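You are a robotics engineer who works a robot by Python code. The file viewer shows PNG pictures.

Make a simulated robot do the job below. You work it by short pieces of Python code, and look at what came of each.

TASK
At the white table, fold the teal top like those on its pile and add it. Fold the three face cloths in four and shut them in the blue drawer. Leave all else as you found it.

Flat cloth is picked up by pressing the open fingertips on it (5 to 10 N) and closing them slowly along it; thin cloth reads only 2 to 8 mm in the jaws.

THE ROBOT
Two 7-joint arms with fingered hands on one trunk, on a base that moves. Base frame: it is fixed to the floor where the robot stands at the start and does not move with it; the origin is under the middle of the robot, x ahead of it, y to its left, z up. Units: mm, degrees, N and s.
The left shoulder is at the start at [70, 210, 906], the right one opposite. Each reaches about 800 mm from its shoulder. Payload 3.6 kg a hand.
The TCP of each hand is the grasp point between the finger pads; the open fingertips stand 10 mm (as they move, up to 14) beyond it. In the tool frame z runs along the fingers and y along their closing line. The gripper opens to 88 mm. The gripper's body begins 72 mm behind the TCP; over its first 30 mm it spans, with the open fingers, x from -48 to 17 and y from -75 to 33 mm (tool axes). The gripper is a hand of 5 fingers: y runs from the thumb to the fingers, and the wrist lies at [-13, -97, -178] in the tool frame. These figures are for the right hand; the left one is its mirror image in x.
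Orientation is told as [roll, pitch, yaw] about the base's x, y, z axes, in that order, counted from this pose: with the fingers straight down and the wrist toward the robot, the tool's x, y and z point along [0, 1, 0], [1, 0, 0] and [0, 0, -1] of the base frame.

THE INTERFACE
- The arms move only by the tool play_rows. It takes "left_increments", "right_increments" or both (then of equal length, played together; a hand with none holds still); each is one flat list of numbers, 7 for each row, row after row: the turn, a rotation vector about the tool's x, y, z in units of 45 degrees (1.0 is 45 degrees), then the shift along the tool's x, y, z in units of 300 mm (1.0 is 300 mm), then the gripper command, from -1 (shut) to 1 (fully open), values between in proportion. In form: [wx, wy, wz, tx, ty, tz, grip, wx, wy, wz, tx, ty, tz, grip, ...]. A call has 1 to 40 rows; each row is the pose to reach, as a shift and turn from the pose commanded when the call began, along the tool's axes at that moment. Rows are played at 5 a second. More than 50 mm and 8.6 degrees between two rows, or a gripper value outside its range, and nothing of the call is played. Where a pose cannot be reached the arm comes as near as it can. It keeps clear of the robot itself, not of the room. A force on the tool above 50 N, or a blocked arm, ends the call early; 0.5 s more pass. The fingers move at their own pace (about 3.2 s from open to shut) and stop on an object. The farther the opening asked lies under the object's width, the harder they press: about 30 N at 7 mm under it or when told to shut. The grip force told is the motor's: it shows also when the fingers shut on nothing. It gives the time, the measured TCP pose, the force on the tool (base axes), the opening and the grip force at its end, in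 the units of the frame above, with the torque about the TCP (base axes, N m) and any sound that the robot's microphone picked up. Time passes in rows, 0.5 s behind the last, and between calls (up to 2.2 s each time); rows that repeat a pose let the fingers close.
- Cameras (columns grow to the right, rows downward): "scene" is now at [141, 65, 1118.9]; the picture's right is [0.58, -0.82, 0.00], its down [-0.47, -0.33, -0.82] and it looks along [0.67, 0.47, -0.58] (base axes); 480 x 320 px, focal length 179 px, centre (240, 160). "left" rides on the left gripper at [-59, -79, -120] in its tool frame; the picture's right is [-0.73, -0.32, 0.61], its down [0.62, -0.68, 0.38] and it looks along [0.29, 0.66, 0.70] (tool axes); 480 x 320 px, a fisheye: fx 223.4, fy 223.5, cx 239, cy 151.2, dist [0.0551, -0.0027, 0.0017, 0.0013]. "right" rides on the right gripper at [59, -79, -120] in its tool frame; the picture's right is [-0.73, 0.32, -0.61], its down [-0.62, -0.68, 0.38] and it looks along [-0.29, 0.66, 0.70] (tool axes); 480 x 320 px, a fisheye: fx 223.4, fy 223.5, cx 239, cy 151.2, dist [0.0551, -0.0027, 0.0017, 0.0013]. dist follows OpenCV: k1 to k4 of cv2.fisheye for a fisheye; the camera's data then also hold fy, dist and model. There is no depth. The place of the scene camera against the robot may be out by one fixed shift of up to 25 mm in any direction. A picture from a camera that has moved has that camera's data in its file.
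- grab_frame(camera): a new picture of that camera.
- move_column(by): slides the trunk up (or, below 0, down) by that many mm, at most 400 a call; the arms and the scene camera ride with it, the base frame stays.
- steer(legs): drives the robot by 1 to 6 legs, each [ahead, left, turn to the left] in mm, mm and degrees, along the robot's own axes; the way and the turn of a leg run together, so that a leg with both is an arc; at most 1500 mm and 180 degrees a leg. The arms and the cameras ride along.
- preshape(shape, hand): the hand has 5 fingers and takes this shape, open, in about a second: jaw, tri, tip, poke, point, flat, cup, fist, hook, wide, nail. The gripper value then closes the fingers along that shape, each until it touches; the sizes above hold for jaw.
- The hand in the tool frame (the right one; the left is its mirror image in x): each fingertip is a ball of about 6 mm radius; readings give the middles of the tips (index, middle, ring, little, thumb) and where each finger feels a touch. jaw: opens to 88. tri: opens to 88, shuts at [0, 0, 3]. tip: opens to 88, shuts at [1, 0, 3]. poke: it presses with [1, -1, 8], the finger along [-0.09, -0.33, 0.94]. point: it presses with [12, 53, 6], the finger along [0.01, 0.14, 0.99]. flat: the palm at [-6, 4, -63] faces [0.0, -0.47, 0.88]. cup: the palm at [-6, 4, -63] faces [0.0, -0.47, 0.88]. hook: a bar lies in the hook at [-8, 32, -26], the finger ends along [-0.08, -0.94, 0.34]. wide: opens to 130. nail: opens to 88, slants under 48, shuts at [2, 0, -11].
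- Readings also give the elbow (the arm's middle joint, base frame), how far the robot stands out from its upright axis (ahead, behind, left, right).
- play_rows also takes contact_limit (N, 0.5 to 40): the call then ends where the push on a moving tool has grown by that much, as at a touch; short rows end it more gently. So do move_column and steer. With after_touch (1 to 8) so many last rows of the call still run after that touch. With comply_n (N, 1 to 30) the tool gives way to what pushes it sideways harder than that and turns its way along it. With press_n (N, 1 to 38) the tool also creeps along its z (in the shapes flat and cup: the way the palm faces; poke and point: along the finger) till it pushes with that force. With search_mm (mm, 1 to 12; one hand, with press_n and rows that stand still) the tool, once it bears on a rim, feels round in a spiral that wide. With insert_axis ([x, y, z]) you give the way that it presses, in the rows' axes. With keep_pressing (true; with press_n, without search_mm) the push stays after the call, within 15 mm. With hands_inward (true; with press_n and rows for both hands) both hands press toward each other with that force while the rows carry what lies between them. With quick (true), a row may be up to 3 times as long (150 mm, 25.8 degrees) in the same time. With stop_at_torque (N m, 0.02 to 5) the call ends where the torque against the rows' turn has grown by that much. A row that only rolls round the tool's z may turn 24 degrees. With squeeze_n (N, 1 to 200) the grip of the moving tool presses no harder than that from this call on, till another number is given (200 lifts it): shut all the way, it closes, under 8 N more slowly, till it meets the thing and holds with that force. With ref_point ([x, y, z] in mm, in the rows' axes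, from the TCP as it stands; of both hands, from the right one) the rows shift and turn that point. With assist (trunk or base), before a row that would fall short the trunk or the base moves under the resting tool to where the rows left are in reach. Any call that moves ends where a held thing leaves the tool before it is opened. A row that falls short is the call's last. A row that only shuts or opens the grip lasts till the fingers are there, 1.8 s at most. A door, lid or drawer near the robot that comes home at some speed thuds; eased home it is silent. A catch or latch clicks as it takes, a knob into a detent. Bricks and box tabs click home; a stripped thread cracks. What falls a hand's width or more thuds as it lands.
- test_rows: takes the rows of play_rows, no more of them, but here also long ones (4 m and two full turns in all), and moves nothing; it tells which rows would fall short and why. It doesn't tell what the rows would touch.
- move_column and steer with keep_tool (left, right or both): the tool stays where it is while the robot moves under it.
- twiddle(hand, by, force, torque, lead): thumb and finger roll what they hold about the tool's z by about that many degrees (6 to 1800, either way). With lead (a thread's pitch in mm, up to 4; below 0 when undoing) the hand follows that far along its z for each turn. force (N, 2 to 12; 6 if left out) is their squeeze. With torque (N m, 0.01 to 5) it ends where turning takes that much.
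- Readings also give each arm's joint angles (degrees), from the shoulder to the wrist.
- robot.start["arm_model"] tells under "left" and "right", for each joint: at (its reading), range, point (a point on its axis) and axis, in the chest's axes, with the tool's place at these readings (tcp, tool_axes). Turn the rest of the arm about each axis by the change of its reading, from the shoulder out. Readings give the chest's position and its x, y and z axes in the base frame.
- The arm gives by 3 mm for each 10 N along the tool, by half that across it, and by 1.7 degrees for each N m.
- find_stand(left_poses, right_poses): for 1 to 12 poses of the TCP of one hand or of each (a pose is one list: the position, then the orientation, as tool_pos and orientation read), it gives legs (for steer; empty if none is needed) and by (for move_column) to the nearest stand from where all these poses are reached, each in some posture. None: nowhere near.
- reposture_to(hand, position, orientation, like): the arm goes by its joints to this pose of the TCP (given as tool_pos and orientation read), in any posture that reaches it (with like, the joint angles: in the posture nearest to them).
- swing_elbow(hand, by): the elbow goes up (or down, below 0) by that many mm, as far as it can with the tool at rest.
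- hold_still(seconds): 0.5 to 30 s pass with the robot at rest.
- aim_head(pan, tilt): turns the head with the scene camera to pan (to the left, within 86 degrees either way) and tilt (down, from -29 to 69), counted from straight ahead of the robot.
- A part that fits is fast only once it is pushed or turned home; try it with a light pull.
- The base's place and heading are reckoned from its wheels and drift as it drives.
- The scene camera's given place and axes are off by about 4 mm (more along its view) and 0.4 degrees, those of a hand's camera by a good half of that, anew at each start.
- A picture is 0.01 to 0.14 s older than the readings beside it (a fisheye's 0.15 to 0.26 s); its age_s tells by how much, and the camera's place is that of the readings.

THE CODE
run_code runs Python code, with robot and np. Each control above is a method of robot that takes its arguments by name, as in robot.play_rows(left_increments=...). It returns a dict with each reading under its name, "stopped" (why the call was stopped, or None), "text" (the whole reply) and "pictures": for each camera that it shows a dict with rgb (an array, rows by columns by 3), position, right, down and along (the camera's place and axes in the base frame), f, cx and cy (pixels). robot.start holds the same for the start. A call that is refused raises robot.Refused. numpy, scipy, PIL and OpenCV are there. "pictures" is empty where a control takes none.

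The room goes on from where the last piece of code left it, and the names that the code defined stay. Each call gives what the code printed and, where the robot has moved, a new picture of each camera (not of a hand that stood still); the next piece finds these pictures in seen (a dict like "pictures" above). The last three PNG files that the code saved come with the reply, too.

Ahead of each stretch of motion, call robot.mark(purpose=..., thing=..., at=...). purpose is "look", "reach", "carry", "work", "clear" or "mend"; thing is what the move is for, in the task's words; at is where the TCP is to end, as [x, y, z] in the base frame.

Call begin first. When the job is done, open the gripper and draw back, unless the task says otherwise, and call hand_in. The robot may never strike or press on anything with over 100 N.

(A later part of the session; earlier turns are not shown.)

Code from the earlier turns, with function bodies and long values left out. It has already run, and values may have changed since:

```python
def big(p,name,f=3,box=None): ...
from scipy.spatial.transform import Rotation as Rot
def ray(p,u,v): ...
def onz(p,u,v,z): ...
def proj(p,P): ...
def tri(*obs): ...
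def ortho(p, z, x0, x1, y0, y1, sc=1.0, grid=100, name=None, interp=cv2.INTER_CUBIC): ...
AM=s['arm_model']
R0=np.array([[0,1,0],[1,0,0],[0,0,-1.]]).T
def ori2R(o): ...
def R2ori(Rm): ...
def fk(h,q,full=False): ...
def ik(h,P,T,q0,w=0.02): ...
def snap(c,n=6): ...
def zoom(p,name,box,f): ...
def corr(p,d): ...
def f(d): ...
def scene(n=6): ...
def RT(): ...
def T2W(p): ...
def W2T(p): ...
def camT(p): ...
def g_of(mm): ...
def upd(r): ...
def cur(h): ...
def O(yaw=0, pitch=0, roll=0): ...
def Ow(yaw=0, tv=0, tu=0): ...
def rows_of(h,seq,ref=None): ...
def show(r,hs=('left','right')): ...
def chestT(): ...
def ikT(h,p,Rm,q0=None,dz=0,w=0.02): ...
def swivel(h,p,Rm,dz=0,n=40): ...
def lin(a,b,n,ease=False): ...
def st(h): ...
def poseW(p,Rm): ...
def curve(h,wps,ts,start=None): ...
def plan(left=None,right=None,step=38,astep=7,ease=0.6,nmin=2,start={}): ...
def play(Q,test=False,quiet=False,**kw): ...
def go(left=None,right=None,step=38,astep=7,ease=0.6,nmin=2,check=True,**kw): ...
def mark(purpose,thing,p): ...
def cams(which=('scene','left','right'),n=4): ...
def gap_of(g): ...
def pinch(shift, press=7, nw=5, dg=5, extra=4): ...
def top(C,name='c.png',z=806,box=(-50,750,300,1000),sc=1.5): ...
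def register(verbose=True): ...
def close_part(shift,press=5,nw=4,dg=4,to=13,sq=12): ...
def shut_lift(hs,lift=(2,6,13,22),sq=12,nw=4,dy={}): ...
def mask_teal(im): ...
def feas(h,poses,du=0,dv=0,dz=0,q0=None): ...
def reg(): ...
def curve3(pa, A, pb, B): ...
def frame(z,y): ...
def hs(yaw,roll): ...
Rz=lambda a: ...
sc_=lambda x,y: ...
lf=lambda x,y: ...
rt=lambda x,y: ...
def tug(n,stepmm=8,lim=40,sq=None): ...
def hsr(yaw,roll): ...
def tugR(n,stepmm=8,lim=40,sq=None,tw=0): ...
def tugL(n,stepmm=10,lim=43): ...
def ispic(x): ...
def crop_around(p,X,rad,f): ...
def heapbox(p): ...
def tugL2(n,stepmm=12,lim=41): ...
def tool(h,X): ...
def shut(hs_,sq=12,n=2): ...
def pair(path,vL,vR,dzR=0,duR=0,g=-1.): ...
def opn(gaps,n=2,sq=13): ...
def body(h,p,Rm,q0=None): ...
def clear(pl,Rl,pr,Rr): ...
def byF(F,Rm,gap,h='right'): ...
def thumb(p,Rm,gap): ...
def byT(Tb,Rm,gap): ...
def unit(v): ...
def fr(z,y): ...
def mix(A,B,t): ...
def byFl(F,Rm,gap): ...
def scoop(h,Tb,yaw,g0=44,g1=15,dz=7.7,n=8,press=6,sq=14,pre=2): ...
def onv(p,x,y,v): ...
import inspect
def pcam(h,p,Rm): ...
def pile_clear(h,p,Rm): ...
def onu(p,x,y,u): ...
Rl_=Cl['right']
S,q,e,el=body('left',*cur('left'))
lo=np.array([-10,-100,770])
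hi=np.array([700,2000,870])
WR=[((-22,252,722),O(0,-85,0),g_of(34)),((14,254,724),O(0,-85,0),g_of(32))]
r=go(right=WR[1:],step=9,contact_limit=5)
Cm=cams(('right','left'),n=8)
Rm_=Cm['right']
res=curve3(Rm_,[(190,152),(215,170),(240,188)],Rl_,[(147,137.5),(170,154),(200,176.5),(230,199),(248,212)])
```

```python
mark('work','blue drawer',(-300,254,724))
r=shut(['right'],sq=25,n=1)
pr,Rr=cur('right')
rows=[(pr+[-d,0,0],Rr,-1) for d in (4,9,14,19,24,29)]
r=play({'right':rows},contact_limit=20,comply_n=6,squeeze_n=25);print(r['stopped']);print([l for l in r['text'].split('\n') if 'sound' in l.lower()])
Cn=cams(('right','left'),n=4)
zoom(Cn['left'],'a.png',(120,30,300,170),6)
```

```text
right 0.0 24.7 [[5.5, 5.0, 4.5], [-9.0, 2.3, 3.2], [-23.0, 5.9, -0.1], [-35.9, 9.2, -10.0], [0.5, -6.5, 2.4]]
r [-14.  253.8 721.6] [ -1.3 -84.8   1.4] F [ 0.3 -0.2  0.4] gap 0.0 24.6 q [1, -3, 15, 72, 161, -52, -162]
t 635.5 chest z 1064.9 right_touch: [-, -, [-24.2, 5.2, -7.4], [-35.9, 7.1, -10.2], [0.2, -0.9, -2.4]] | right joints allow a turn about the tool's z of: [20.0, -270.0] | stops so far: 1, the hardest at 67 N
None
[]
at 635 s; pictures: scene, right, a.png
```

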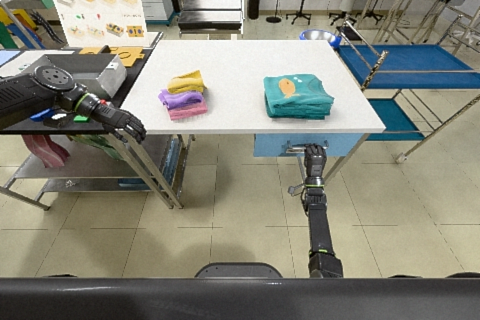

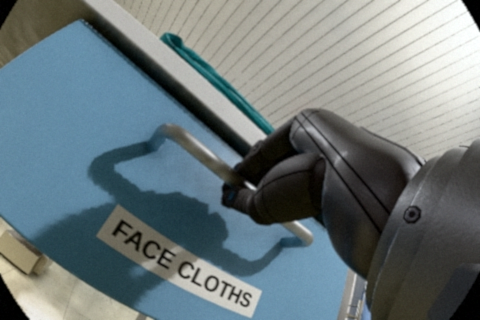

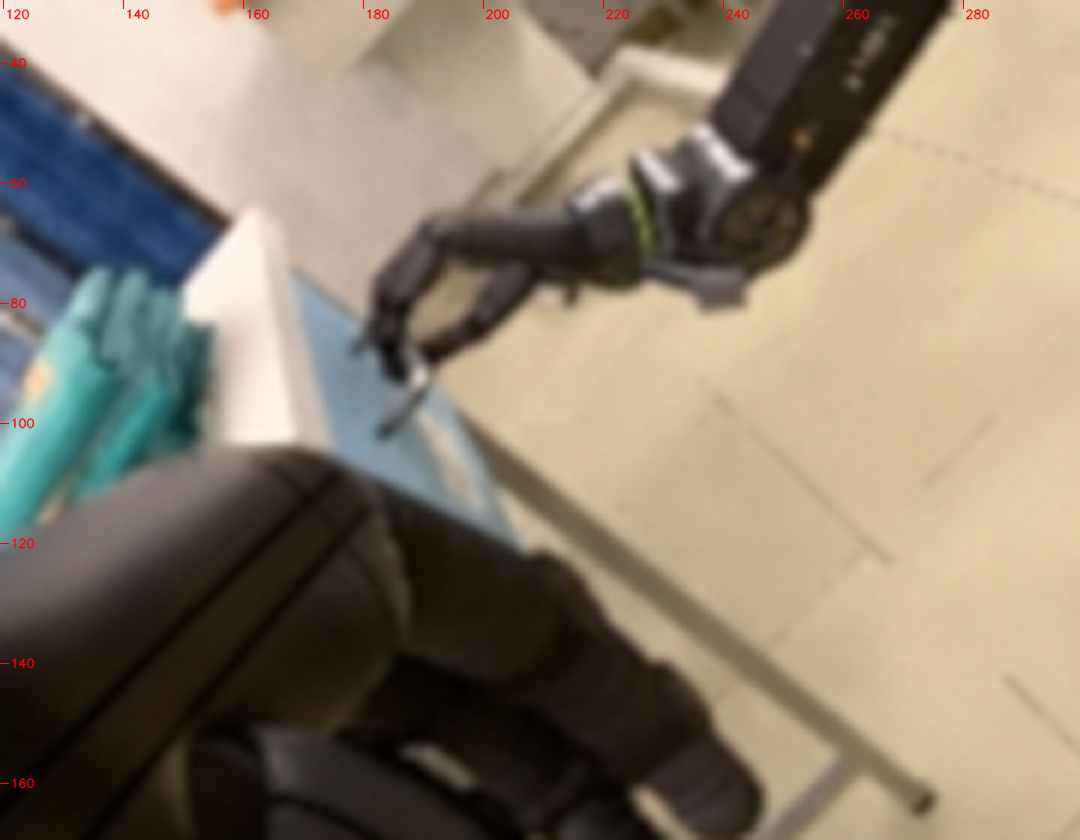

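```python
pr,Rr=cur('right')
Q=plan(right=[((-110,253.8,721.3),O(1,-81,-1),-1),((-205,253.8,720.6),O(1,-77,-1),-1)],step=14)
assert play(Q,test=True)
r=play(Q,comply_n=6,squeeze_n=25);print(r['stopped']);print([l for l in r['text'].split('\n') if 'sound' in l.lower()])
Cn=cams(n=8)
zoom(Cn['scene'],'a.png',(230,110,400,240),6)
zoom(Cn['left'],'b.png',(120,30,340,200),5)
```

```text
TEST 14 ['every row is in reach']
r [-205.   254.1  720.4] [ -1.3 -77.6   1.2] F [ 0.6 -1.9  0.1] gap 0.0 25.0 q [-34, -8, 18, 104, 158, -51, -154]
t 638.8 chest z 1065.3 right_touch: [-, -, [-23.6, 5.2, -7.3], [-35.8, 7.9, -10.1], [-0.8, -1.3, -2.1]] | right joints allow a turn about the tool's z of: [0.0, -240.0] | stops so far: 1, the hardest at 67 N
None
[]
at 639 s; pictures: scene, right, a.png, b.png
```

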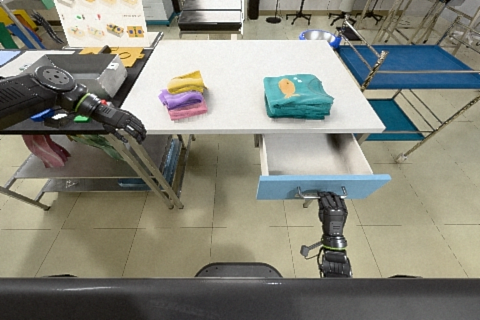

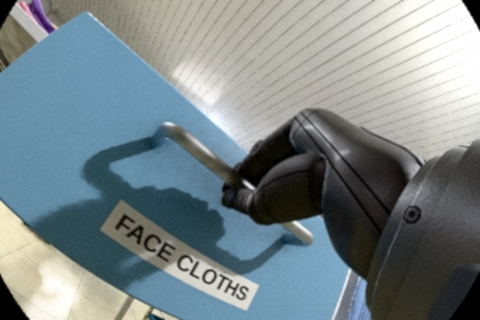

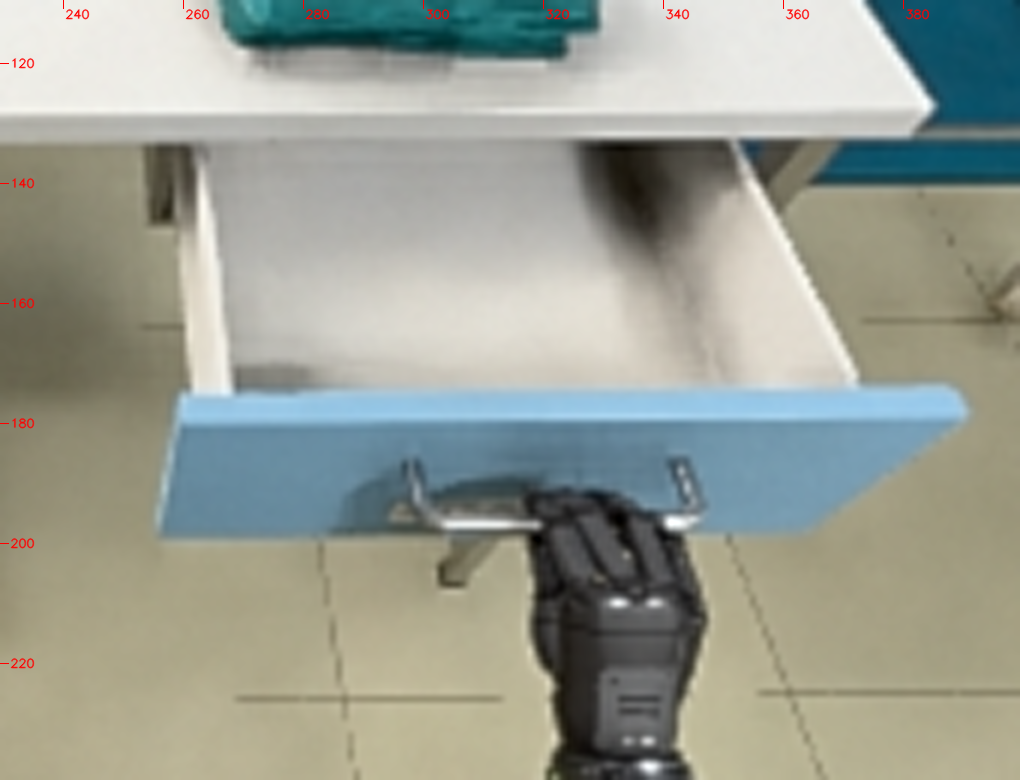

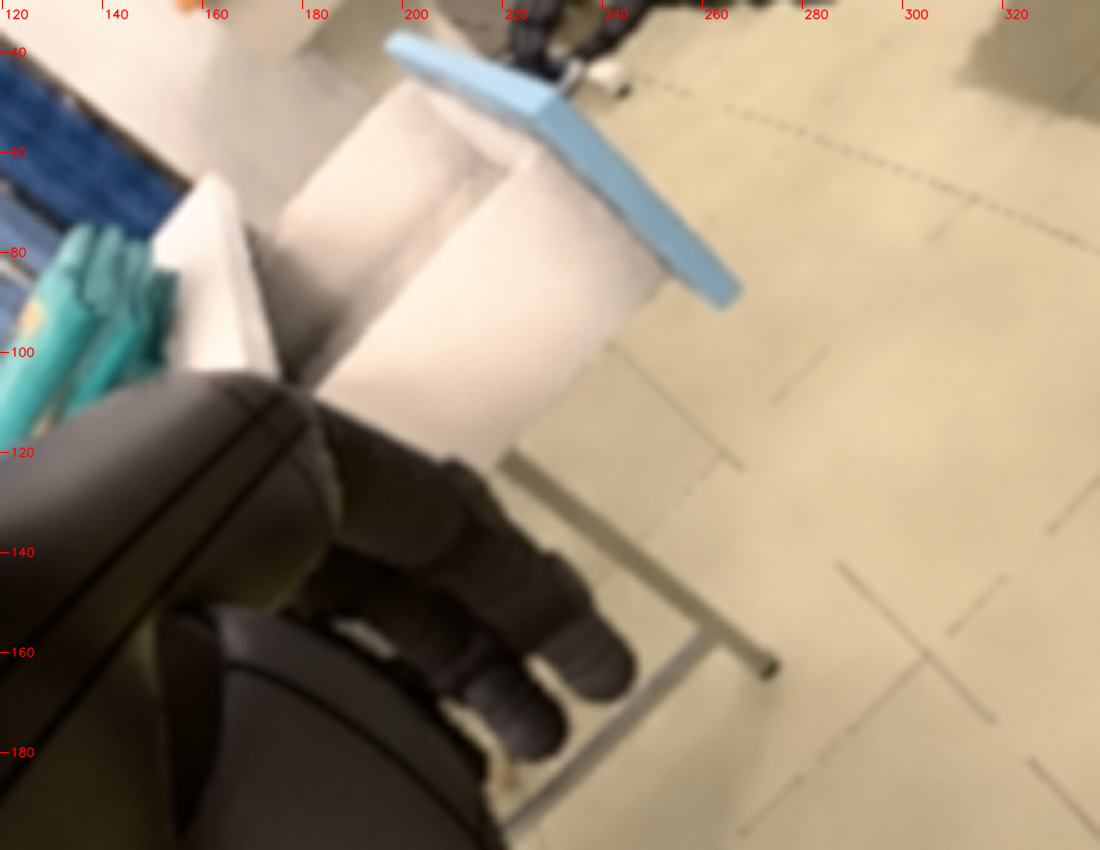

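```python
pr,Rr=cur('right')
Q=plan(right=[((-290,254,720),O(1,-73,-1),-1),((-375,254,719.5),O(1,-68,-1),-1)],step=6,ease=0)
print(len(Q['right']));ok=play(Q,test=True)
if ok:
    r=play(Q,comply_n=6,squeeze_n=25,contact_limit=7);print(r['stopped']);print([l for l in r['text'].split('\n') if 'sound' in l.lower()])
    Cn=cams(n=8)
    zoom(Cn['scene'],'a.png',(230,110,440,280),5)
```

```text
29
TEST 29 ['every row is in reach']
STOPPED: stopped in row 9 (right hand): the arm was blocked (hand on something outside); the commanded pose is now the measured one
r [-245.2  254.4  720.1] [ -1.8 -75.5   1.9] F [-5.2  0.1 -0.8] gap 0.0 25.0 q [-41, -9, 18, 107, 159, -52, -154]
t 641.2 chest z 1065.6 right_touch: [-, -, [-23.5, 3.9, -9.3], [-36.2, 5.6, -11.9], [2.6, -2.8, -13.8]] | right joints allow a turn about the tool's z of: [0.0, -160.0] | stops so far: 2, the hardest at 67 N | stopped in row 9 (right hand): the arm was blocked (hand on something outside); the commanded pose is now the measured one
stopped in row 9 (right hand): the arm was blocked (hand on something outside); the commanded pose is now the measured one
[]
at 641 s; pictures: scene, right, a.png
```

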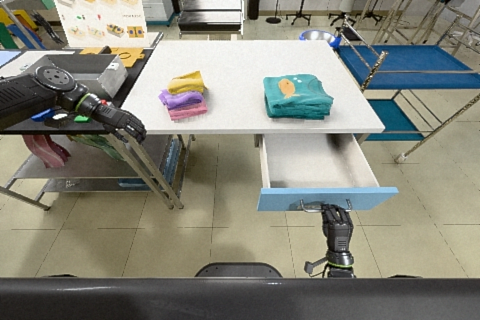

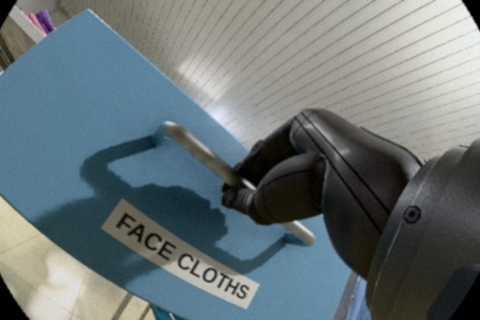

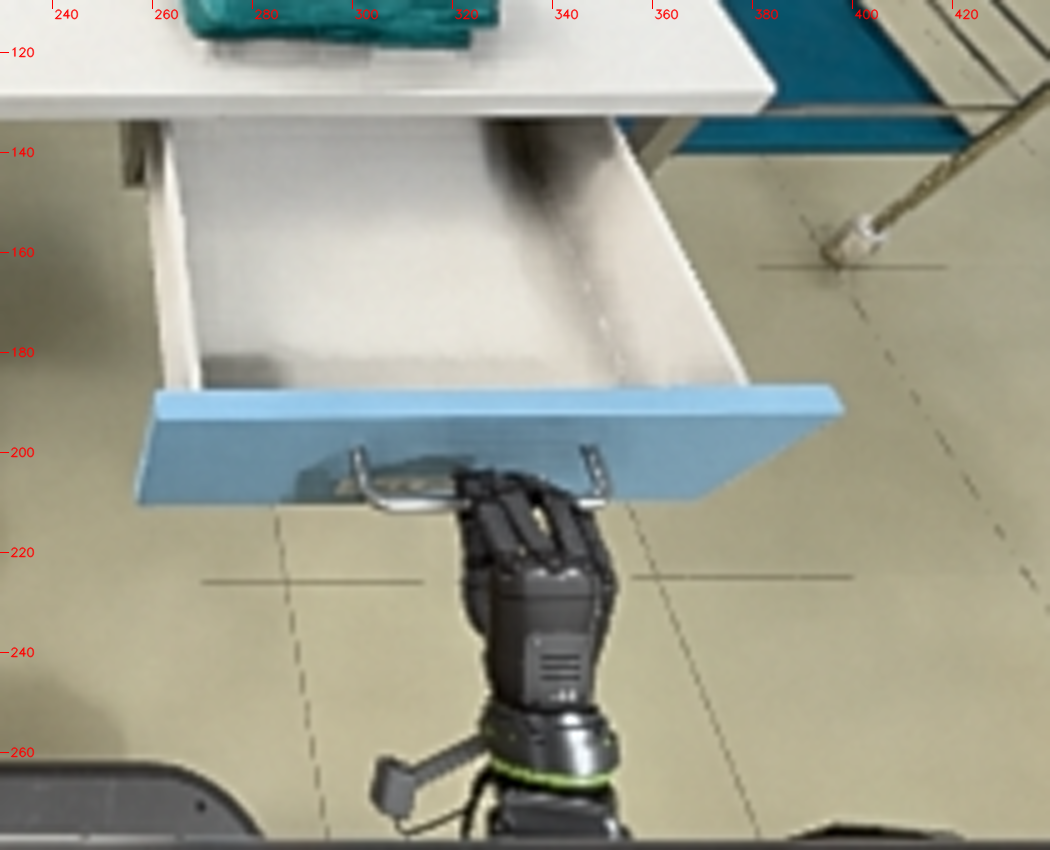

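```python
print(r['text'])
Sn=Cn['scene']
print('front top corners',onz(Sn,260.5,187.5,773),onz(Sn,395.5,186.5,773),onz(Sn,398,192,773))
for z in (740,750,760): print(z,'left wall',onz(Sn,262,134,z),onz(Sn,268.5,187,z),'right wall',onz(Sn,351.5,133,z),onz(Sn,378.5,186,z))
for z in (630,640,650): print(z,'floor/right wall',onz(Sn,340,150,z),onz(Sn,354,183,z),'left bottom',onz(Sn,259,150,z),onz(Sn,262,187,z),'back',onz(Sn,300,133.5,z))
zoom(Cn['left'],'b.png',(140,10,320,150),6)
```

```text
time_s: 641.2
left_tool_pos: [378.4, 1014.2, 820.0]
left_orientation: [0.0, -7.9, -90.6]
left_wrist_force: [0.3, -0.3, 0.0]
left_moment: [0.06, 0.04, -0.02]
left_finger_gap: 38.9
left_finger_force: 0.0
left_shape: jaw
left_fingertips: [[-5.1, 26.0, 3.1], [8.5, 26.5, 2.8], [23.1, 25.6, 0.9], [36.7, 27.8, -9.7], [0.3, -25.7, 2.7]]
left_joint angles: [85.1, 63.4, -98.3, 75.6, 137.1, -77.6, -95.9]
left_elbow: [106.0, 1132.0, 1048.0]
right_tool_pos: [278.1, 422.2, 720.1]
right_orientation: [-1.8, -75.5, 9.5]
right_wrist_force: [-5.2, -0.6, -0.8]
right_moment: [-0.02, 0.13, -0.2]
right_finger_gap: 0.0
right_finger_force: 25.0
right_shape: jaw
right_fingertips: [[4.7, 4.3, 2.2], [-6.7, -1.0, 3.0], [-23.0, 1.3, -2.4], [-36.6, 10.5, -10.1], [1.8, -2.3, 2.2]]
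right_touch: [-, -, [-23.5, 3.9, -9.3], [-36.2, 5.6, -11.9], [2.6, -2.8, -13.8]]
right_joint angles: [-41.4, -8.8, 18.2, 107.0, 159.0, -52.3, -153.7]
right_elbow: [-158.0, 451.0, 819.0]
right joints allow a turn about the tool's z of: [0.0, -160.0]
trunk travel left (down, up): [-601.0, 339.0]
robot x, y, heading: [-70.2, 636.0, 6.8]
stands out: [560.0, 270.0, 540.0, 320.0]
chest position: [-67.8, 636.4, 1065.6]
chest axes: [[0.993, 0.1184, -0.0012], [-0.1184, 0.993, -0.0005], [0.0012, 0.0007, 1.0]]
head pan, tilt: [-0.1, 54.9]
stops so far: 2, the hardest at 67 N
stopped in row 9 (right hand): the arm was blocked (hand on something outside); the commanded pose is now the measured one
front top corners [-208.  439.  773.] [-208.7   48.9  773. ] [-226.    50.6  773. ]
740 left wall [ 32.2 411.5 740. ] [-190.3  409.8  740. ] right wall [ 34.4  69.  740. ] [-190.2   68.6  740. ]
750 left wall [ 22.7 413.3 750. ] [-195.2  411.6  750. ] right wall [ 24.9  77.7 750. ] [-195.2   77.3  750. ]
760 left wall [ 13.3 415.2 760. ] [-200.2  413.5  760. ] right wall [ 15.4  86.4 760. ] [-200.2   86.   760. ]
630 floor/right wall [ 38.6  60.8 630. ] [-121.9   60.8  630. ] left bottom [ 41.8 412.3 630. ] [-135.3  413.9  630. ] back [137.7 214.5 630. ]
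640 floor/right wall [ 30.8  68.  640. ] [-127.1   68.1  640. ] left bottom [ 33.9 413.8 640. ] [-140.3  415.4  640. ] back [128.2 219.3 640. ]
650 floor/right wall [ 22.9  75.3 650. ] [-132.3   75.3  650. ] left bottom [ 26.  415.3 650. ] [-145.3  416.8  650. ] back [118.7 224.  650. ]
at 641 s; pictures: b.png
```

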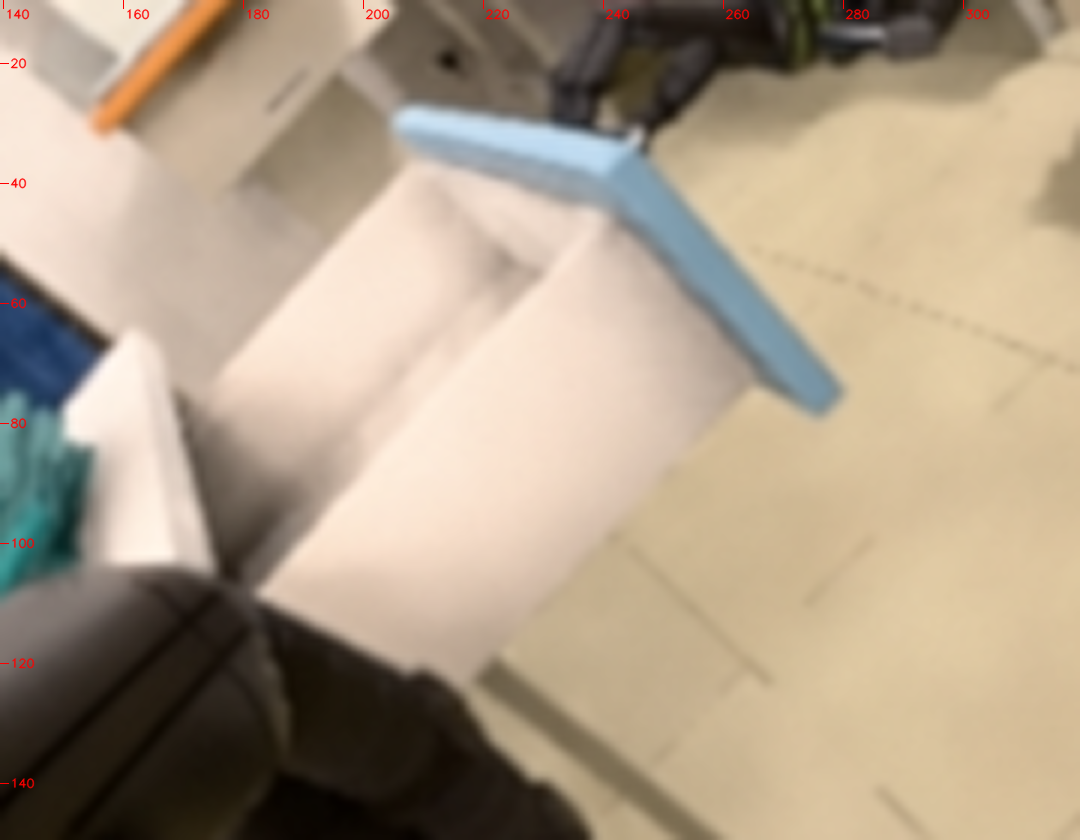

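```python
pr,Rr=cur('right')
rows=[(pr+[-d,0,0],Rr,-1) for d in (2.5,5,7.5,10,12.5,15,17.5,20)]
r=play({'right':rows},contact_limit=9,squeeze_n=25);print(r['stopped'],r['right_fingertips'])
```

```text
r [-262.8  254.5  719.8] [ -1.8 -75.4   2. ] F [ 0.5 -0.9  0.2] gap 0.0 24.5 q [-45, -7, 16, 108, 164, -54, -157]
t 643.3 chest z 1065.4 right_touch: [-, -, [-24.3, 5.1, -9.0], [-35.5, 5.9, -10.7], [1.5, -3.0, -14.1]] | right joints allow a turn about the tool's z of: [0.0, -150.0] | stops so far: 2, the hardest at 67 N
None [[4.7, 4.3, 2.2], [-6.7, -1.0, 3.0], [-23.0, 1.3, -2.4], [-36.6, 10.5, -10.1], [1.8, -2.3, 2.2]]
at 643 s; pictures: scene, right
```

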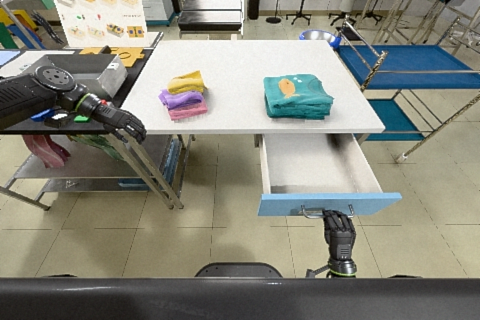

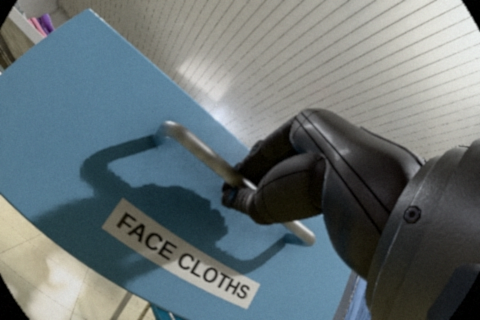

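```python
c0,A0=chestT();d=A0.T@np.array([-130.,0,0]);print(d)
mark('work','blue drawer',cur('right')[0]+[-130,0,0])
r=upd(robot.steer(legs=[[float(d[0]),float(d[1]),0]],contact_limit=8));show(r,('right',));print(r['stopped'],chestT()[0]);print([l for l in r['text'].split('\n') if 'sound' in l.lower()])
Co=cams(n=8)
zoom(Co['scene'],'a.png',(230,70,440,240),5)
```

```text
[-130.    -1.8   -0.2]
STOPPED: stopped in leg 1: the force on the tool changed by as much as was asked; the commanded pose now lies on the row's line, as far along as the tool got
r [-315.9  256.2  718. ] [ -2.9 -75.4   3.2] F [3.6 1.8 0.7] gap 0.0 24.7 q [-44, -6, 16, 107, 163, -54, -157]
t 646.4 chest z 1065.4 right_touch: [-, [-15.9, 9.9, -10.1], [-23.2, 5.9, -9.9], [-36.5, 7.2, -12.1], -] | stops so far: 2, the hardest at 67 N | stopped in leg 1: the force on the tool changed by as much as was asked; the commanded pose now lies on the row's line, as far along as the tool got
stopped in leg 1: the force on the tool changed by as much as was asked; the commanded pose now lies on the row's line, as far along as the tool got [-615.9  513.  1065.4]
[]
at 646 s; pictures: scene, right, left, a.png
```

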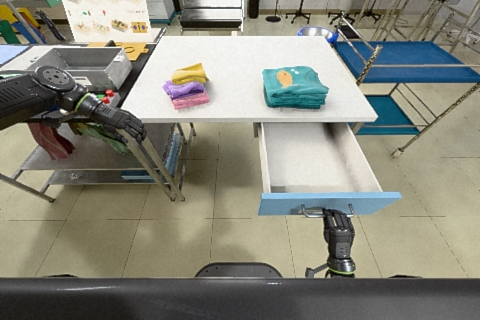

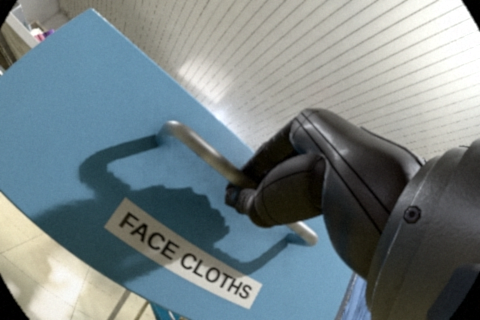

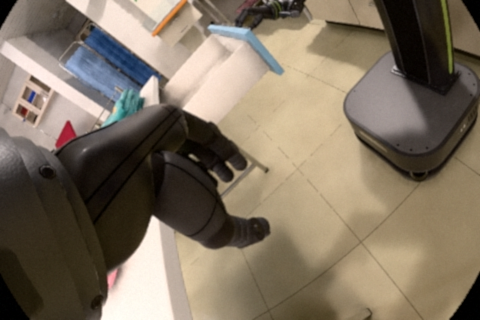

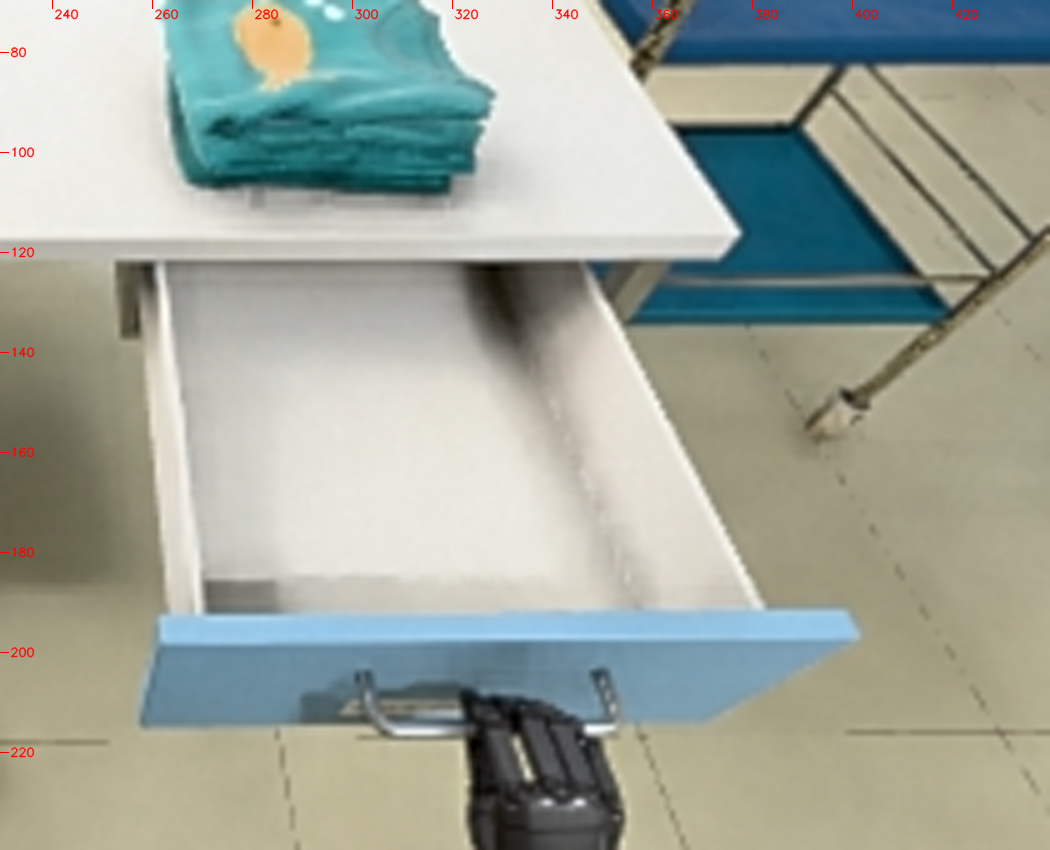

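```python
def sols(h,p,Rm,bu,bv,bz,n=24,seed=0):
    c0=chestT()[0];rg=np.array(AM[h]['range']);rs=np.random.RandomState(seed);out=[]
    for i in range(n):
        q0=rg[:,0]+(rg[:,1]-rg[:,0])*rs.uniform(.15,.85,7);q0[:4]=[20,25,-20,100]+rs.uniform(-25,25,4)
        q,e,an=ikT(h,np.array(p,float)-[bu-c0[0],bv-c0[1],0],Rm,q0,bz-c0[2])
        if e<1.5 and an<1:
            m=np.min(np.r_[q-rg[:,0],rg[:,1]-q]);el=fk(h,q,True)[2][3]@chestT()[1].T+[bu,bv,bz]
            out.append((int(m),q.round().astype(int).tolist(),el.round().astype(int).tolist()))
    return sorted(out,reverse=True)
for h,p,Rm in (('right',(178,668,842),O(-71,68,0)),('left',(150,748,842),O(109,68,0))):
    for bz in (1065,1150):
        print(h,'table',bz)
        for s_ in sols(h,p,Rm,-290,700,bz,16)[:4]: print('   ',s_)
for h,p,Rm in (('right',(-120,200,682),O(-90,56,0)),('left',(-120,283,682),O(90,56,0))):
    for bz in (1065,980):
        print(h,'drawer',bz)
        for s_ in sols(h,p,Rm,-560,242,bz,16)[:4]: print('   ',s_)
```

```text
right table 1065
    (8, [74, 39, -80, 97, -77, 73, -56], [23, 315, 998])
    (4, [69, 38, -74, 97, -81, 77, -55], [20, 319, 981])
    (4, [69, 38, -74, 97, -81, 77, -55], [20, 319, 980])
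    (2, [67, 37, -70, 97, 97, -79, 125], [18, 321, 971])
right table 1150
    (15, [67, 36, -84, 91, -81, 66, -63], [18, 326, 1048])
    (12, [63, 36, -79, 91, -84, 69, -62], [13, 327, 1035])
    (12, [63, 36, -79, 91, -85, 69, -62], [12, 327, 1034])
    (8, [59, 35, -73, 91, 92, -72, 118], [7, 331, 1019])
left table 1065
    (13, [59, 51, -68, 126, -107, 67, -1], [-28, 1128, 965])
    (12, [57, 51, -66, 126, -107, 69, -1], [-30, 1127, 959])
    (10, [55, 50, -63, 126, -108, 70, -2], [-32, 1124, 950])
    (2, [117, 42, -136, 126, 85, -26, -170], [8, 1095, 1157])
left table 1150
    (22, [49, 50, -72, 119, -116, 59, -5], [-44, 1122, 1014])
    (21, [49, 50, -72, 119, -116, 59, -6], [-45, 1122, 1013])
    (18, [43, 48, -65, 119, -118, 63, -8], [-53, 1117, 996])
    (7, [29, 42, -47, 119, -122, 74, -14], [-80, 1094, 947])
right drawer 1065
    (19, [60, 38, -89, 102, -109, 61, -27], [-272, -140, 934])
    (16, [55, 38, -83, 102, -111, 65, -29], [-281, -139, 919])
    (10, [48, 37, -74, 102, 66, -70, 149], [-295, -134, 896])
    (8, [45, 36, -70, 102, 64, -72, 148], [-301, -131, 886])
right drawer 980
    (10, [66, 41, -83, 111, -103, 70, -23], [-266, -153, 882])
    (7, [63, 41, -79, 111, -104, 73, -24], [-270, -151, 869])
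    (3, [57, 39, -72, 111, 73, -78, 155], [-278, -147, 849])
    (2, [55, 39, -70, 111, 72, -79, 154], [-280, -145, 843])
left drawer 1065
    (19, [58, 40, -87, 103, -109, 61, -27], [-272, 624, 933])
    (16, [54, 40, -81, 103, -111, 65, -29], [-280, 623, 918])
    (11, [47, 39, -73, 103, 65, -70, 149], [-294, 618, 896])
    (8, [44, 38, -69, 103, 64, -72, 148], [-300, 615, 887])
left drawer 980
    (10, [65, 43, -81, 112, -103, 71, -23], [-265, 637, 880])
    (7, [61, 43, -77, 112, -105, 74, -24], [-270, 635, 867])
    (3, [56, 42, -70, 112, 73, -78, 155], [-277, 631, 849])
    (2, [54, 41, -68, 112, 72, -79, 155], [-279, 629, 843])
at 646 s; pictures: none, as the robot has not moved
```

```python
pr,Rr=cur('right')
WR=[(pr+[-14,0,2],O(0,-72,0),g_of(36)),(pr+[-34,0,8],O(-3,-66,0),g_of(40)),(pr+[-42,0,70],O(-10,-50,0),g_of(50))]
Q=plan(right=WR,step=16);ok=play(Q,test=True)
if ok:
    mark('clear','blue drawer',WR[-1][0])
    r=opn({'right':32},n=1)
    Q=plan(right=WR,step=16)
    r=play(Q);print(r['stopped'])
```

```text
TEST 7 ["right hand would fall short: row 7 (row 7: the arm would meet the robot's body; short by 14.0 mm and 3.0 degrees; the last pose is in reach with the trunk moved by 50.0 mm; with assist the robot looks for a place from which the rows are in reach)"]
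at 646 s; pictures: scene
```

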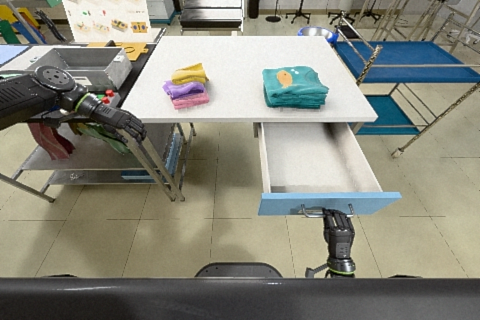

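```python
WR=[(pr+[-14,0,1],O(0,-74,0),g_of(36)),(pr+[-38,-4,3],O(0,-72,0),g_of(40))]
Q=plan(right=WR,step=14);ok=play(Q,test=True)
if ok:
    mark('clear','blue drawer',WR[-1][0]+[0,0,130])
    r=opn({'right':32},n=1)
    Q=plan(right=WR,step=14)
    r=play(Q);print(r['stopped'])
    p,R_=cur('right');tips=np.array([(p+R_@np.array(f)) for f in r['right_fingertips']]);print(tips.round())
    Cp=cams(('right',),n=4);zoom(Cp['right'],'a.png',(100,60,340,300),4)
```

```text
TEST 3 ['every row is in reach']
right 33.1 [[6.2, 22.7, 3.5], [-9.2, 21.7, 2.5], [-22.6, 22.2, 0.3], [-36.2, 24.2, -9.5], [-0.6, -25.1, 1.9]]
r [-355.1  252.5  722.9] [ -0.6 -72.1   0.5] F [-1.9  1.3  0. ] gap 39.2 0.0 q [-52, -8, 17, 111, 164, -54, -156]
t 649.5 chest z 1065.4 right joints allow a turn about the tool's z of: [0.0, -130.0] | stops so far: 2, the hardest at 67 N
None
[[-343.  258.  747.]
 [-344.  243.  746.]
 [-347.  230.  747.]
 [-356.  216.  752.]
 [-361.  252.  696.]]
at 650 s; pictures: scene, right, a.png
```

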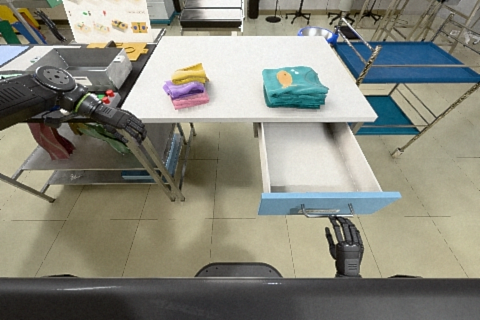

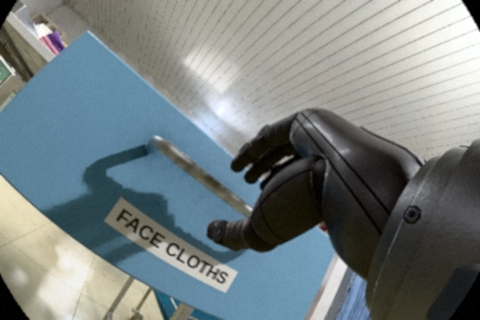

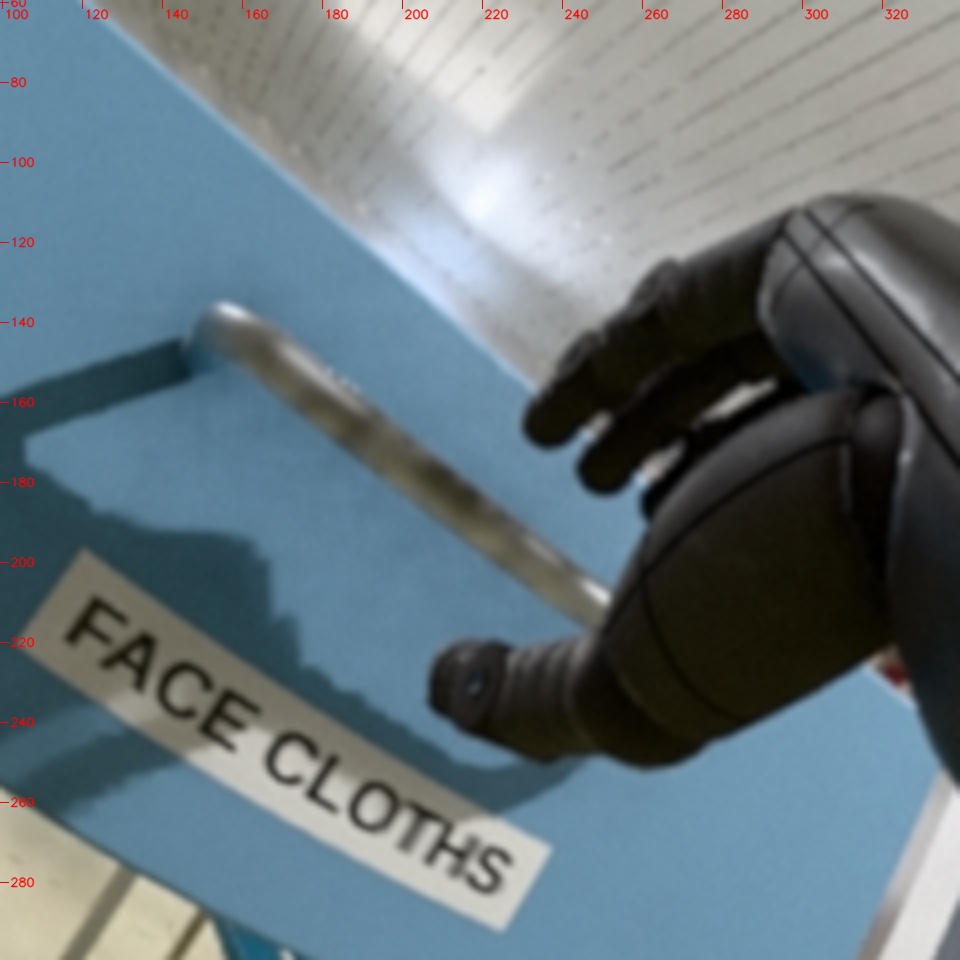

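```python
r=upd(robot.move_column(by=125));show(r,('left','right'))
c0,A0=chestT()
def body_q(h,q):
    c,A=chestT();P,T,pts=fk(h,q,True);p=A@P+c;Rm=A@T;pts=pts@A.T+c;s=1 if h=='right' else -1
    S=[(p+Rm@np.array([s*x,y,z]),rad) for x,y,z,rad in [(0,30,-5,22),(-25,30,-15,20),(0,-32,-5,14),(0,30,-60,24),(-30,30,-60,24),(0,-45,-60,20),(-5,0,-100,30),(-30,0,-100,26),(-10,-45,-115,40),(-13,-70,-145,38),(-13,-97,-178,48),(59,-79,-120,24)]]
    wr=p+Rm@np.array([-13*s,-97,-178])
    for t in np.linspace(.12,1,8): S.append((wr+(pts[3]-wr)*t,52))
    return S,p,Rm
BOX={'drawer':((-330,48,615),(0,442,775)),'table':((0,-5,775),(700,2200,802)),'pile':((38,175,800),(240,400,872)),'stack':((40,600,800),(265,800,898)),'box':((160,990,800),(340,1300,875)),'trolley':((-60,-700,0),(900,-40,1000))}
def room(S,skip=()):
    return min((round(min(np.linalg.norm(x-np.clip(x,lo,hi))-r_ for x,r_ in S)),k) for k,(lo,hi) in BOX.items() if k not in skip)
READY={'right':(c0*[1,1,0]+[465,-150,1000],O(-71,60,0)),'left':(c0*[1,1,0]+[405,170,1000],O(109,60,0))}
QR={}
for h,seed in (('right',[67,36,-84,91,-81,66,-63]),('left',[49,50,-72,119,-116,59,-5])):
    q1,e,an=ikT(h,*READY[h],np.array(seed,float));QR[h]=q1;q0=np.array(r[h+'_joint angles'])
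    print(h,q0.round(),q1.round(),round(e),round(an))
    for t in np.linspace(0,1,9):
        S,p,Rm=body_q(h,q0+(q1-q0)*t);print('  ',p.round(),room(S))
```

```text
l [-124.8  829.   944. ] [  0.   -8.  -98.2] F [0.1 0.7 0. ] gap 38.9 0.0 q [85, 63, -98, 75, 137, -78, -96]
r [-355.5  252.3  846.7] [ -0.4 -72.1   0.4] F [-2.6  1.1  0.1] gap 39.2 0.1 q [-52, -7, 17, 111, 164, -54, -156]
t 651.5 chest z 1190.3 stops so far: 2, the hardest at 67 N
right [ -52.   -7.   17.  111.  164.  -54. -156.] [ 86.  54. -88. 101. -72.  79. -64.] 0 0
   [-356.  252.  847.] (45, 'drawer')
   [-243.  360.  827.] (12, 'drawer')
   [-150.  411.  846.] (12, 'drawer')
   [-72. 424. 927.] (58, 'drawer')
   [ -47.  446. 1058.] (117, 'drawer')
   [ -99.  494. 1159.] (154, 'drawer')
   [-177.  533. 1156.] (215, 'drawer')
   [-199.  499. 1069.] (225, 'drawer')
   [-152.  363. 1000.] (180, 'drawer')
left [ 85.  63. -98.  75. 137. -78. -96.] [ 60.  74. -61. 133. -90.  73. -14.] 0 0
   [-126.  828.  945.] (139, 'stack')
   [-67. 866. 917.] (79, 'stack')
   [  1. 879. 952.] (54, 'stack')
   [  43.  842. 1031.] (101, 'stack')
   [  27.  762. 1111.] (179, 'stack')
   [ -46.  674. 1148.] (218, 'stack')
   [-139.  619. 1121.] (248, 'stack')
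   [-203.  624. 1054.] (262, 'stack')
   [-212.  683. 1000.] (248, 'stack')
at 652 s; pictures: scene, right, left
```

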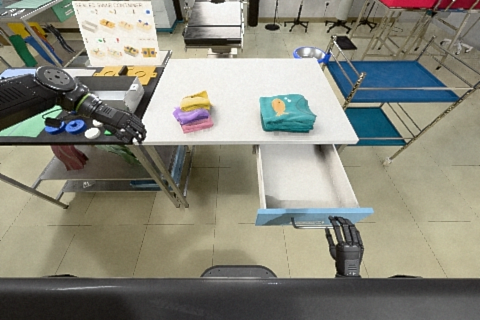

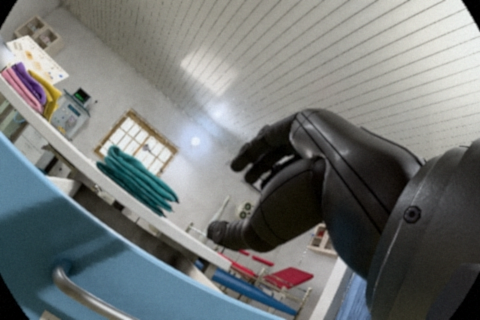

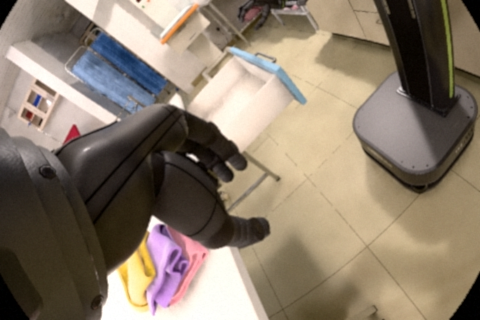

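```python
WR=[((-325,258,900),O(-4,-62,0),g_of(50)),((-255,275,960),O(-14,-45,0),g_of(66))]
WL=[((-135,832,960),O(-92,-7,0),g_of(50)),((-150,835,990),O(-80,-4,0),g_of(66))]
Q=plan(left=WL,right=WR,step=34);ok=play(Q,test=True)
assert ok
mark('reach','three face cloths',c0*[1,1,0]+[465,-150,965])
r=play(Q)
READY={'right':(c0*[1,1,0]+[465,-150,965],O(-71,60,0)),'left':(c0*[1,1,0]+[405,170,965],O(109,60,0))}
for h,seed in (('right',[67,36,-84,91,-81,66,-63]),('left',[49,50,-72,119,-116,59,-5])):
    q1,e,an=ikT(h,*READY[h],np.array(seed,float));QR[h]=q1;q0=np.array(r[h+'_joint angles'])
    print(h,q0.round(),q1.round(),round(e),round(an))
    other=body_q('left',np.array(r['left_joint angles']))[0] if h=='right' else body_q('right',QR['right'])[0]
    for t in np.linspace(0,1,9):
        S,p,Rm=body_q(h,q0+(q1-q0)*t);print('  ',p.round(),room(S),round(min(np.linalg.norm(x-y)-a-b for x,a in S for y,b in other)))
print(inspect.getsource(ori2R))
```

```text
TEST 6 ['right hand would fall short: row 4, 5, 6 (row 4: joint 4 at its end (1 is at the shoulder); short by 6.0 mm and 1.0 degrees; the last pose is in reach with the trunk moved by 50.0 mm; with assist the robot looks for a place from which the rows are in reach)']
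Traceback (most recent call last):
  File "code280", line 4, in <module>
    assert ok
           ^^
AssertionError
at 652 s; pictures: scene
```

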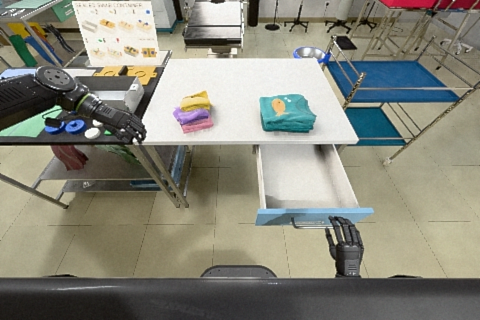

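```python
WR=[((-300,255,895),O(-3,-64,0),g_of(50)),((-180,262,945),O(-10,-50,0),g_of(66))]
Q=plan(left=WL,right=WR,step=34);ok=play(Q,test=True)
print([room(body('right',p_,R_)[0]) for p_,R_,g_ in Q['right']])
assert ok and min(room(body('right',p_,R_)[0])[0] for p_,R_,g_ in Q['right'])>15
mark('reach','three face cloths',c0*[1,1,0]+[465,-150,965])
r=play(Q)
READY={'right':(c0*[1,1,0]+[465,-150,965],O(-71,60,0)),'left':(c0*[1,1,0]+[405,170,965],O(109,60,0))}
for h,seed in (('right',[67,36,-84,91,-81,66,-63]),('left',[49,50,-72,119,-116,59,-5])):
    q1,e,an=ikT(h,*READY[h],np.array(seed,float));QR[h]=q1;q0=np.array(r[h+'_joint angles'])
    print(h,q0.round(),q1.round(),round(e),round(an))
    other=body_q('left',np.array(r['left_joint angles']))[0] if h=='right' else body_q('right',QR['right'])[0]
    for t in np.linspace(0,1,9):
        S,p,Rm=body_q(h,q0+(q1-q0)*t);print('  ',p.round(),room(S),round(min(np.linalg.norm(x-y)-a-b for x,a in S for y,b in other)))
```

```text
TEST 6 ['every row is in reach']
[(64, 'drawer'), (84, 'drawer'), (105, 'drawer'), (127, 'drawer'), (141, 'drawer'), (148, 'drawer')]
l [-150.   834.7  990.9] [  0.2  -4.1 -79.9] F [ 0.4  0.3 -0.3] gap 65.9 0.0 q [93, 76, -99, 95, 129, -66, -71]
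r [-179.3  261.9  945.1] [ -0.1 -50.   -9.8] F [-1.2  0.9  0.3] gap 68.0 0.1 q [-26, 11, -1, 138, 150, 30, -143]
t 654.0 chest z 1190.3 left joints allow a turn about the tool's z of: [20.0, -110.0] | right joints allow a turn about the tool's z of: [10.0, -70.0] | stops so far: 2, the hardest at 67 N
right [ -26.   11.   -1.  138.  150.   30. -143.] [ 76.  53. -81. 101. -78.  79. -65.] 0 0
   [-180.  261.  946.] (135, 'drawer') 444
   [-135.  265. 1007.] (157, 'drawer') 415
   [-118.  282. 1098.] (148, 'drawer') 395
   [-141.  326. 1190.] (143, 'drawer') 380
   [-198.  395. 1243.] (149, 'drawer') 358
   [-257.  466. 1225.] (177, 'drawer') 315
   [-279.  504. 1140.] (222, 'drawer') 282
   [-239.  473. 1033.] (196, 'drawer') 301
   [-152.  363.  965.] (144, 'drawer') 394
left [ 93.  76. -99.  95. 129. -66. -71.] [ 56.  74. -64. 132. -95.  69. -15.] 0 0
   [-151.  833.  992.] (176, 'stack') 394
   [-84. 865. 977.] (124, 'stack') 415
   [ -24.  866. 1014.] (110, 'stack') 418
   [   3.  822. 1077.] (155, 'stack') 390
   [ -20.  744. 1127.] (207, 'stack') 334
   [ -85.  666. 1133.] (233, 'stack') 266
   [-161.  623. 1090.] (247, 'stack') 214
   [-209.  631. 1020.] (255, 'stack') 234
   [-212.  683.  965.] (237, 'table') 274
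at 654 s; pictures: scene, right, left
```

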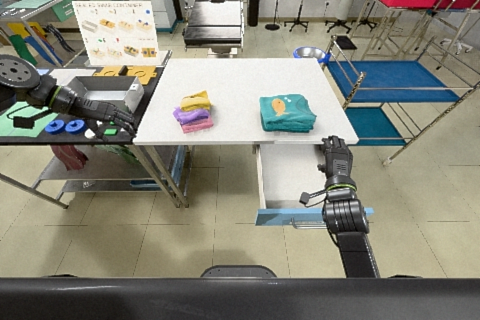

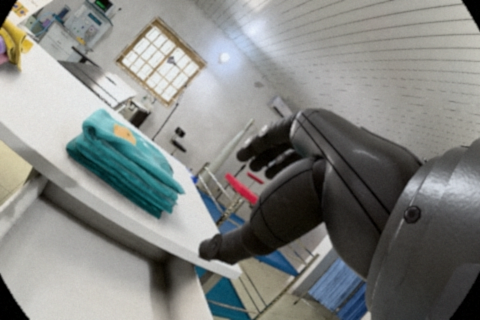

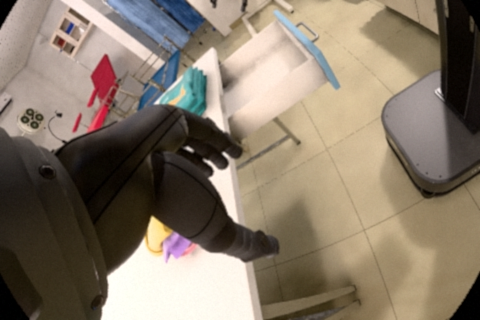

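```python
def R2ori(RmT): return [float(x) for x in Rot.from_matrix(RT()@RmT@R0.T).as_euler('xyz',degrees=True)]
def repost(h,p,Rm,q):
    r=upd(robot.reposture_to(hand=h,position=[float(x) for x in T2W(p)],orientation=R2ori(Rm),like=[float(x) for x in q]));show(r,(h,));return r
for h in ('right','left'):
    mark('reach','three face cloths',READY[h][0])
    try: r=repost(h,*READY[h],QR[h])
    except robot.Refused as e: print(h,'refused',e);break
```

```text
r [-152.3  362.8  965.1] [-6.3611093629270335e-15, 59.999999999999986, -63.19999999999999] F [ 1.7 -0.3 -1.9] gap 68.0 0.0 q [79, 54, -85, 102, -76, 77, -65]
t 659.1 chest z 1189.5 stops so far: 2, the hardest at 67 N
l [-211.9  682.2  965.6] [0.49999999999999434, 60.00000000000001, 116.9] F [-6.2 -0.4  3.3] gap 66.1 0.1 q [57, 74, -65, 132, -95, 68, -15]
t 663.2 chest z 1190.6 stops so far: 2, the hardest at 67 N
at 663 s; pictures: scene, right, left
```

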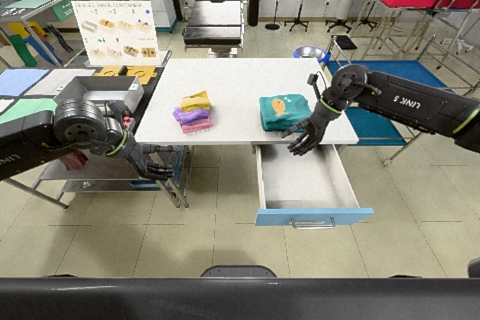

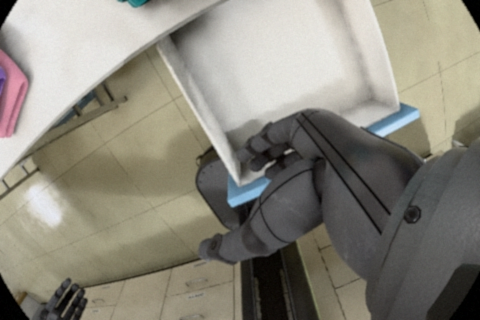

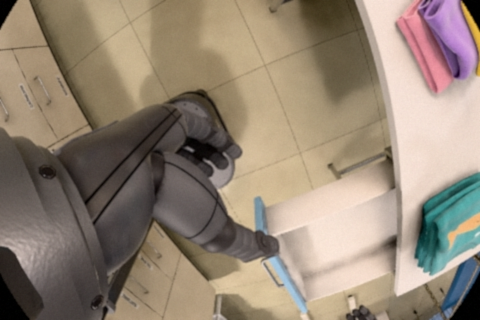

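```python
reg()
Cq=cams(n=12)
zoom(Cq['right'],'a.png',(140,0,430,220),4)
zoom(Cq['left'],'b.png',(240,150,410,320),6)
zoom(Cq['scene'],'c.png',(240,135,390,240),7)
```

```text
{'front': (25, np.float64(0.6)), 'back': (39, np.float64(5.9)), 'left': (40, np.float64(1.1)), 'right': (15, np.float64(2.8))}
shift [ 6.3 -1.4] 0.36
chest [-618.5  517.3 1190.6]
at 663 s; pictures: a.png, b.png, c.png
```

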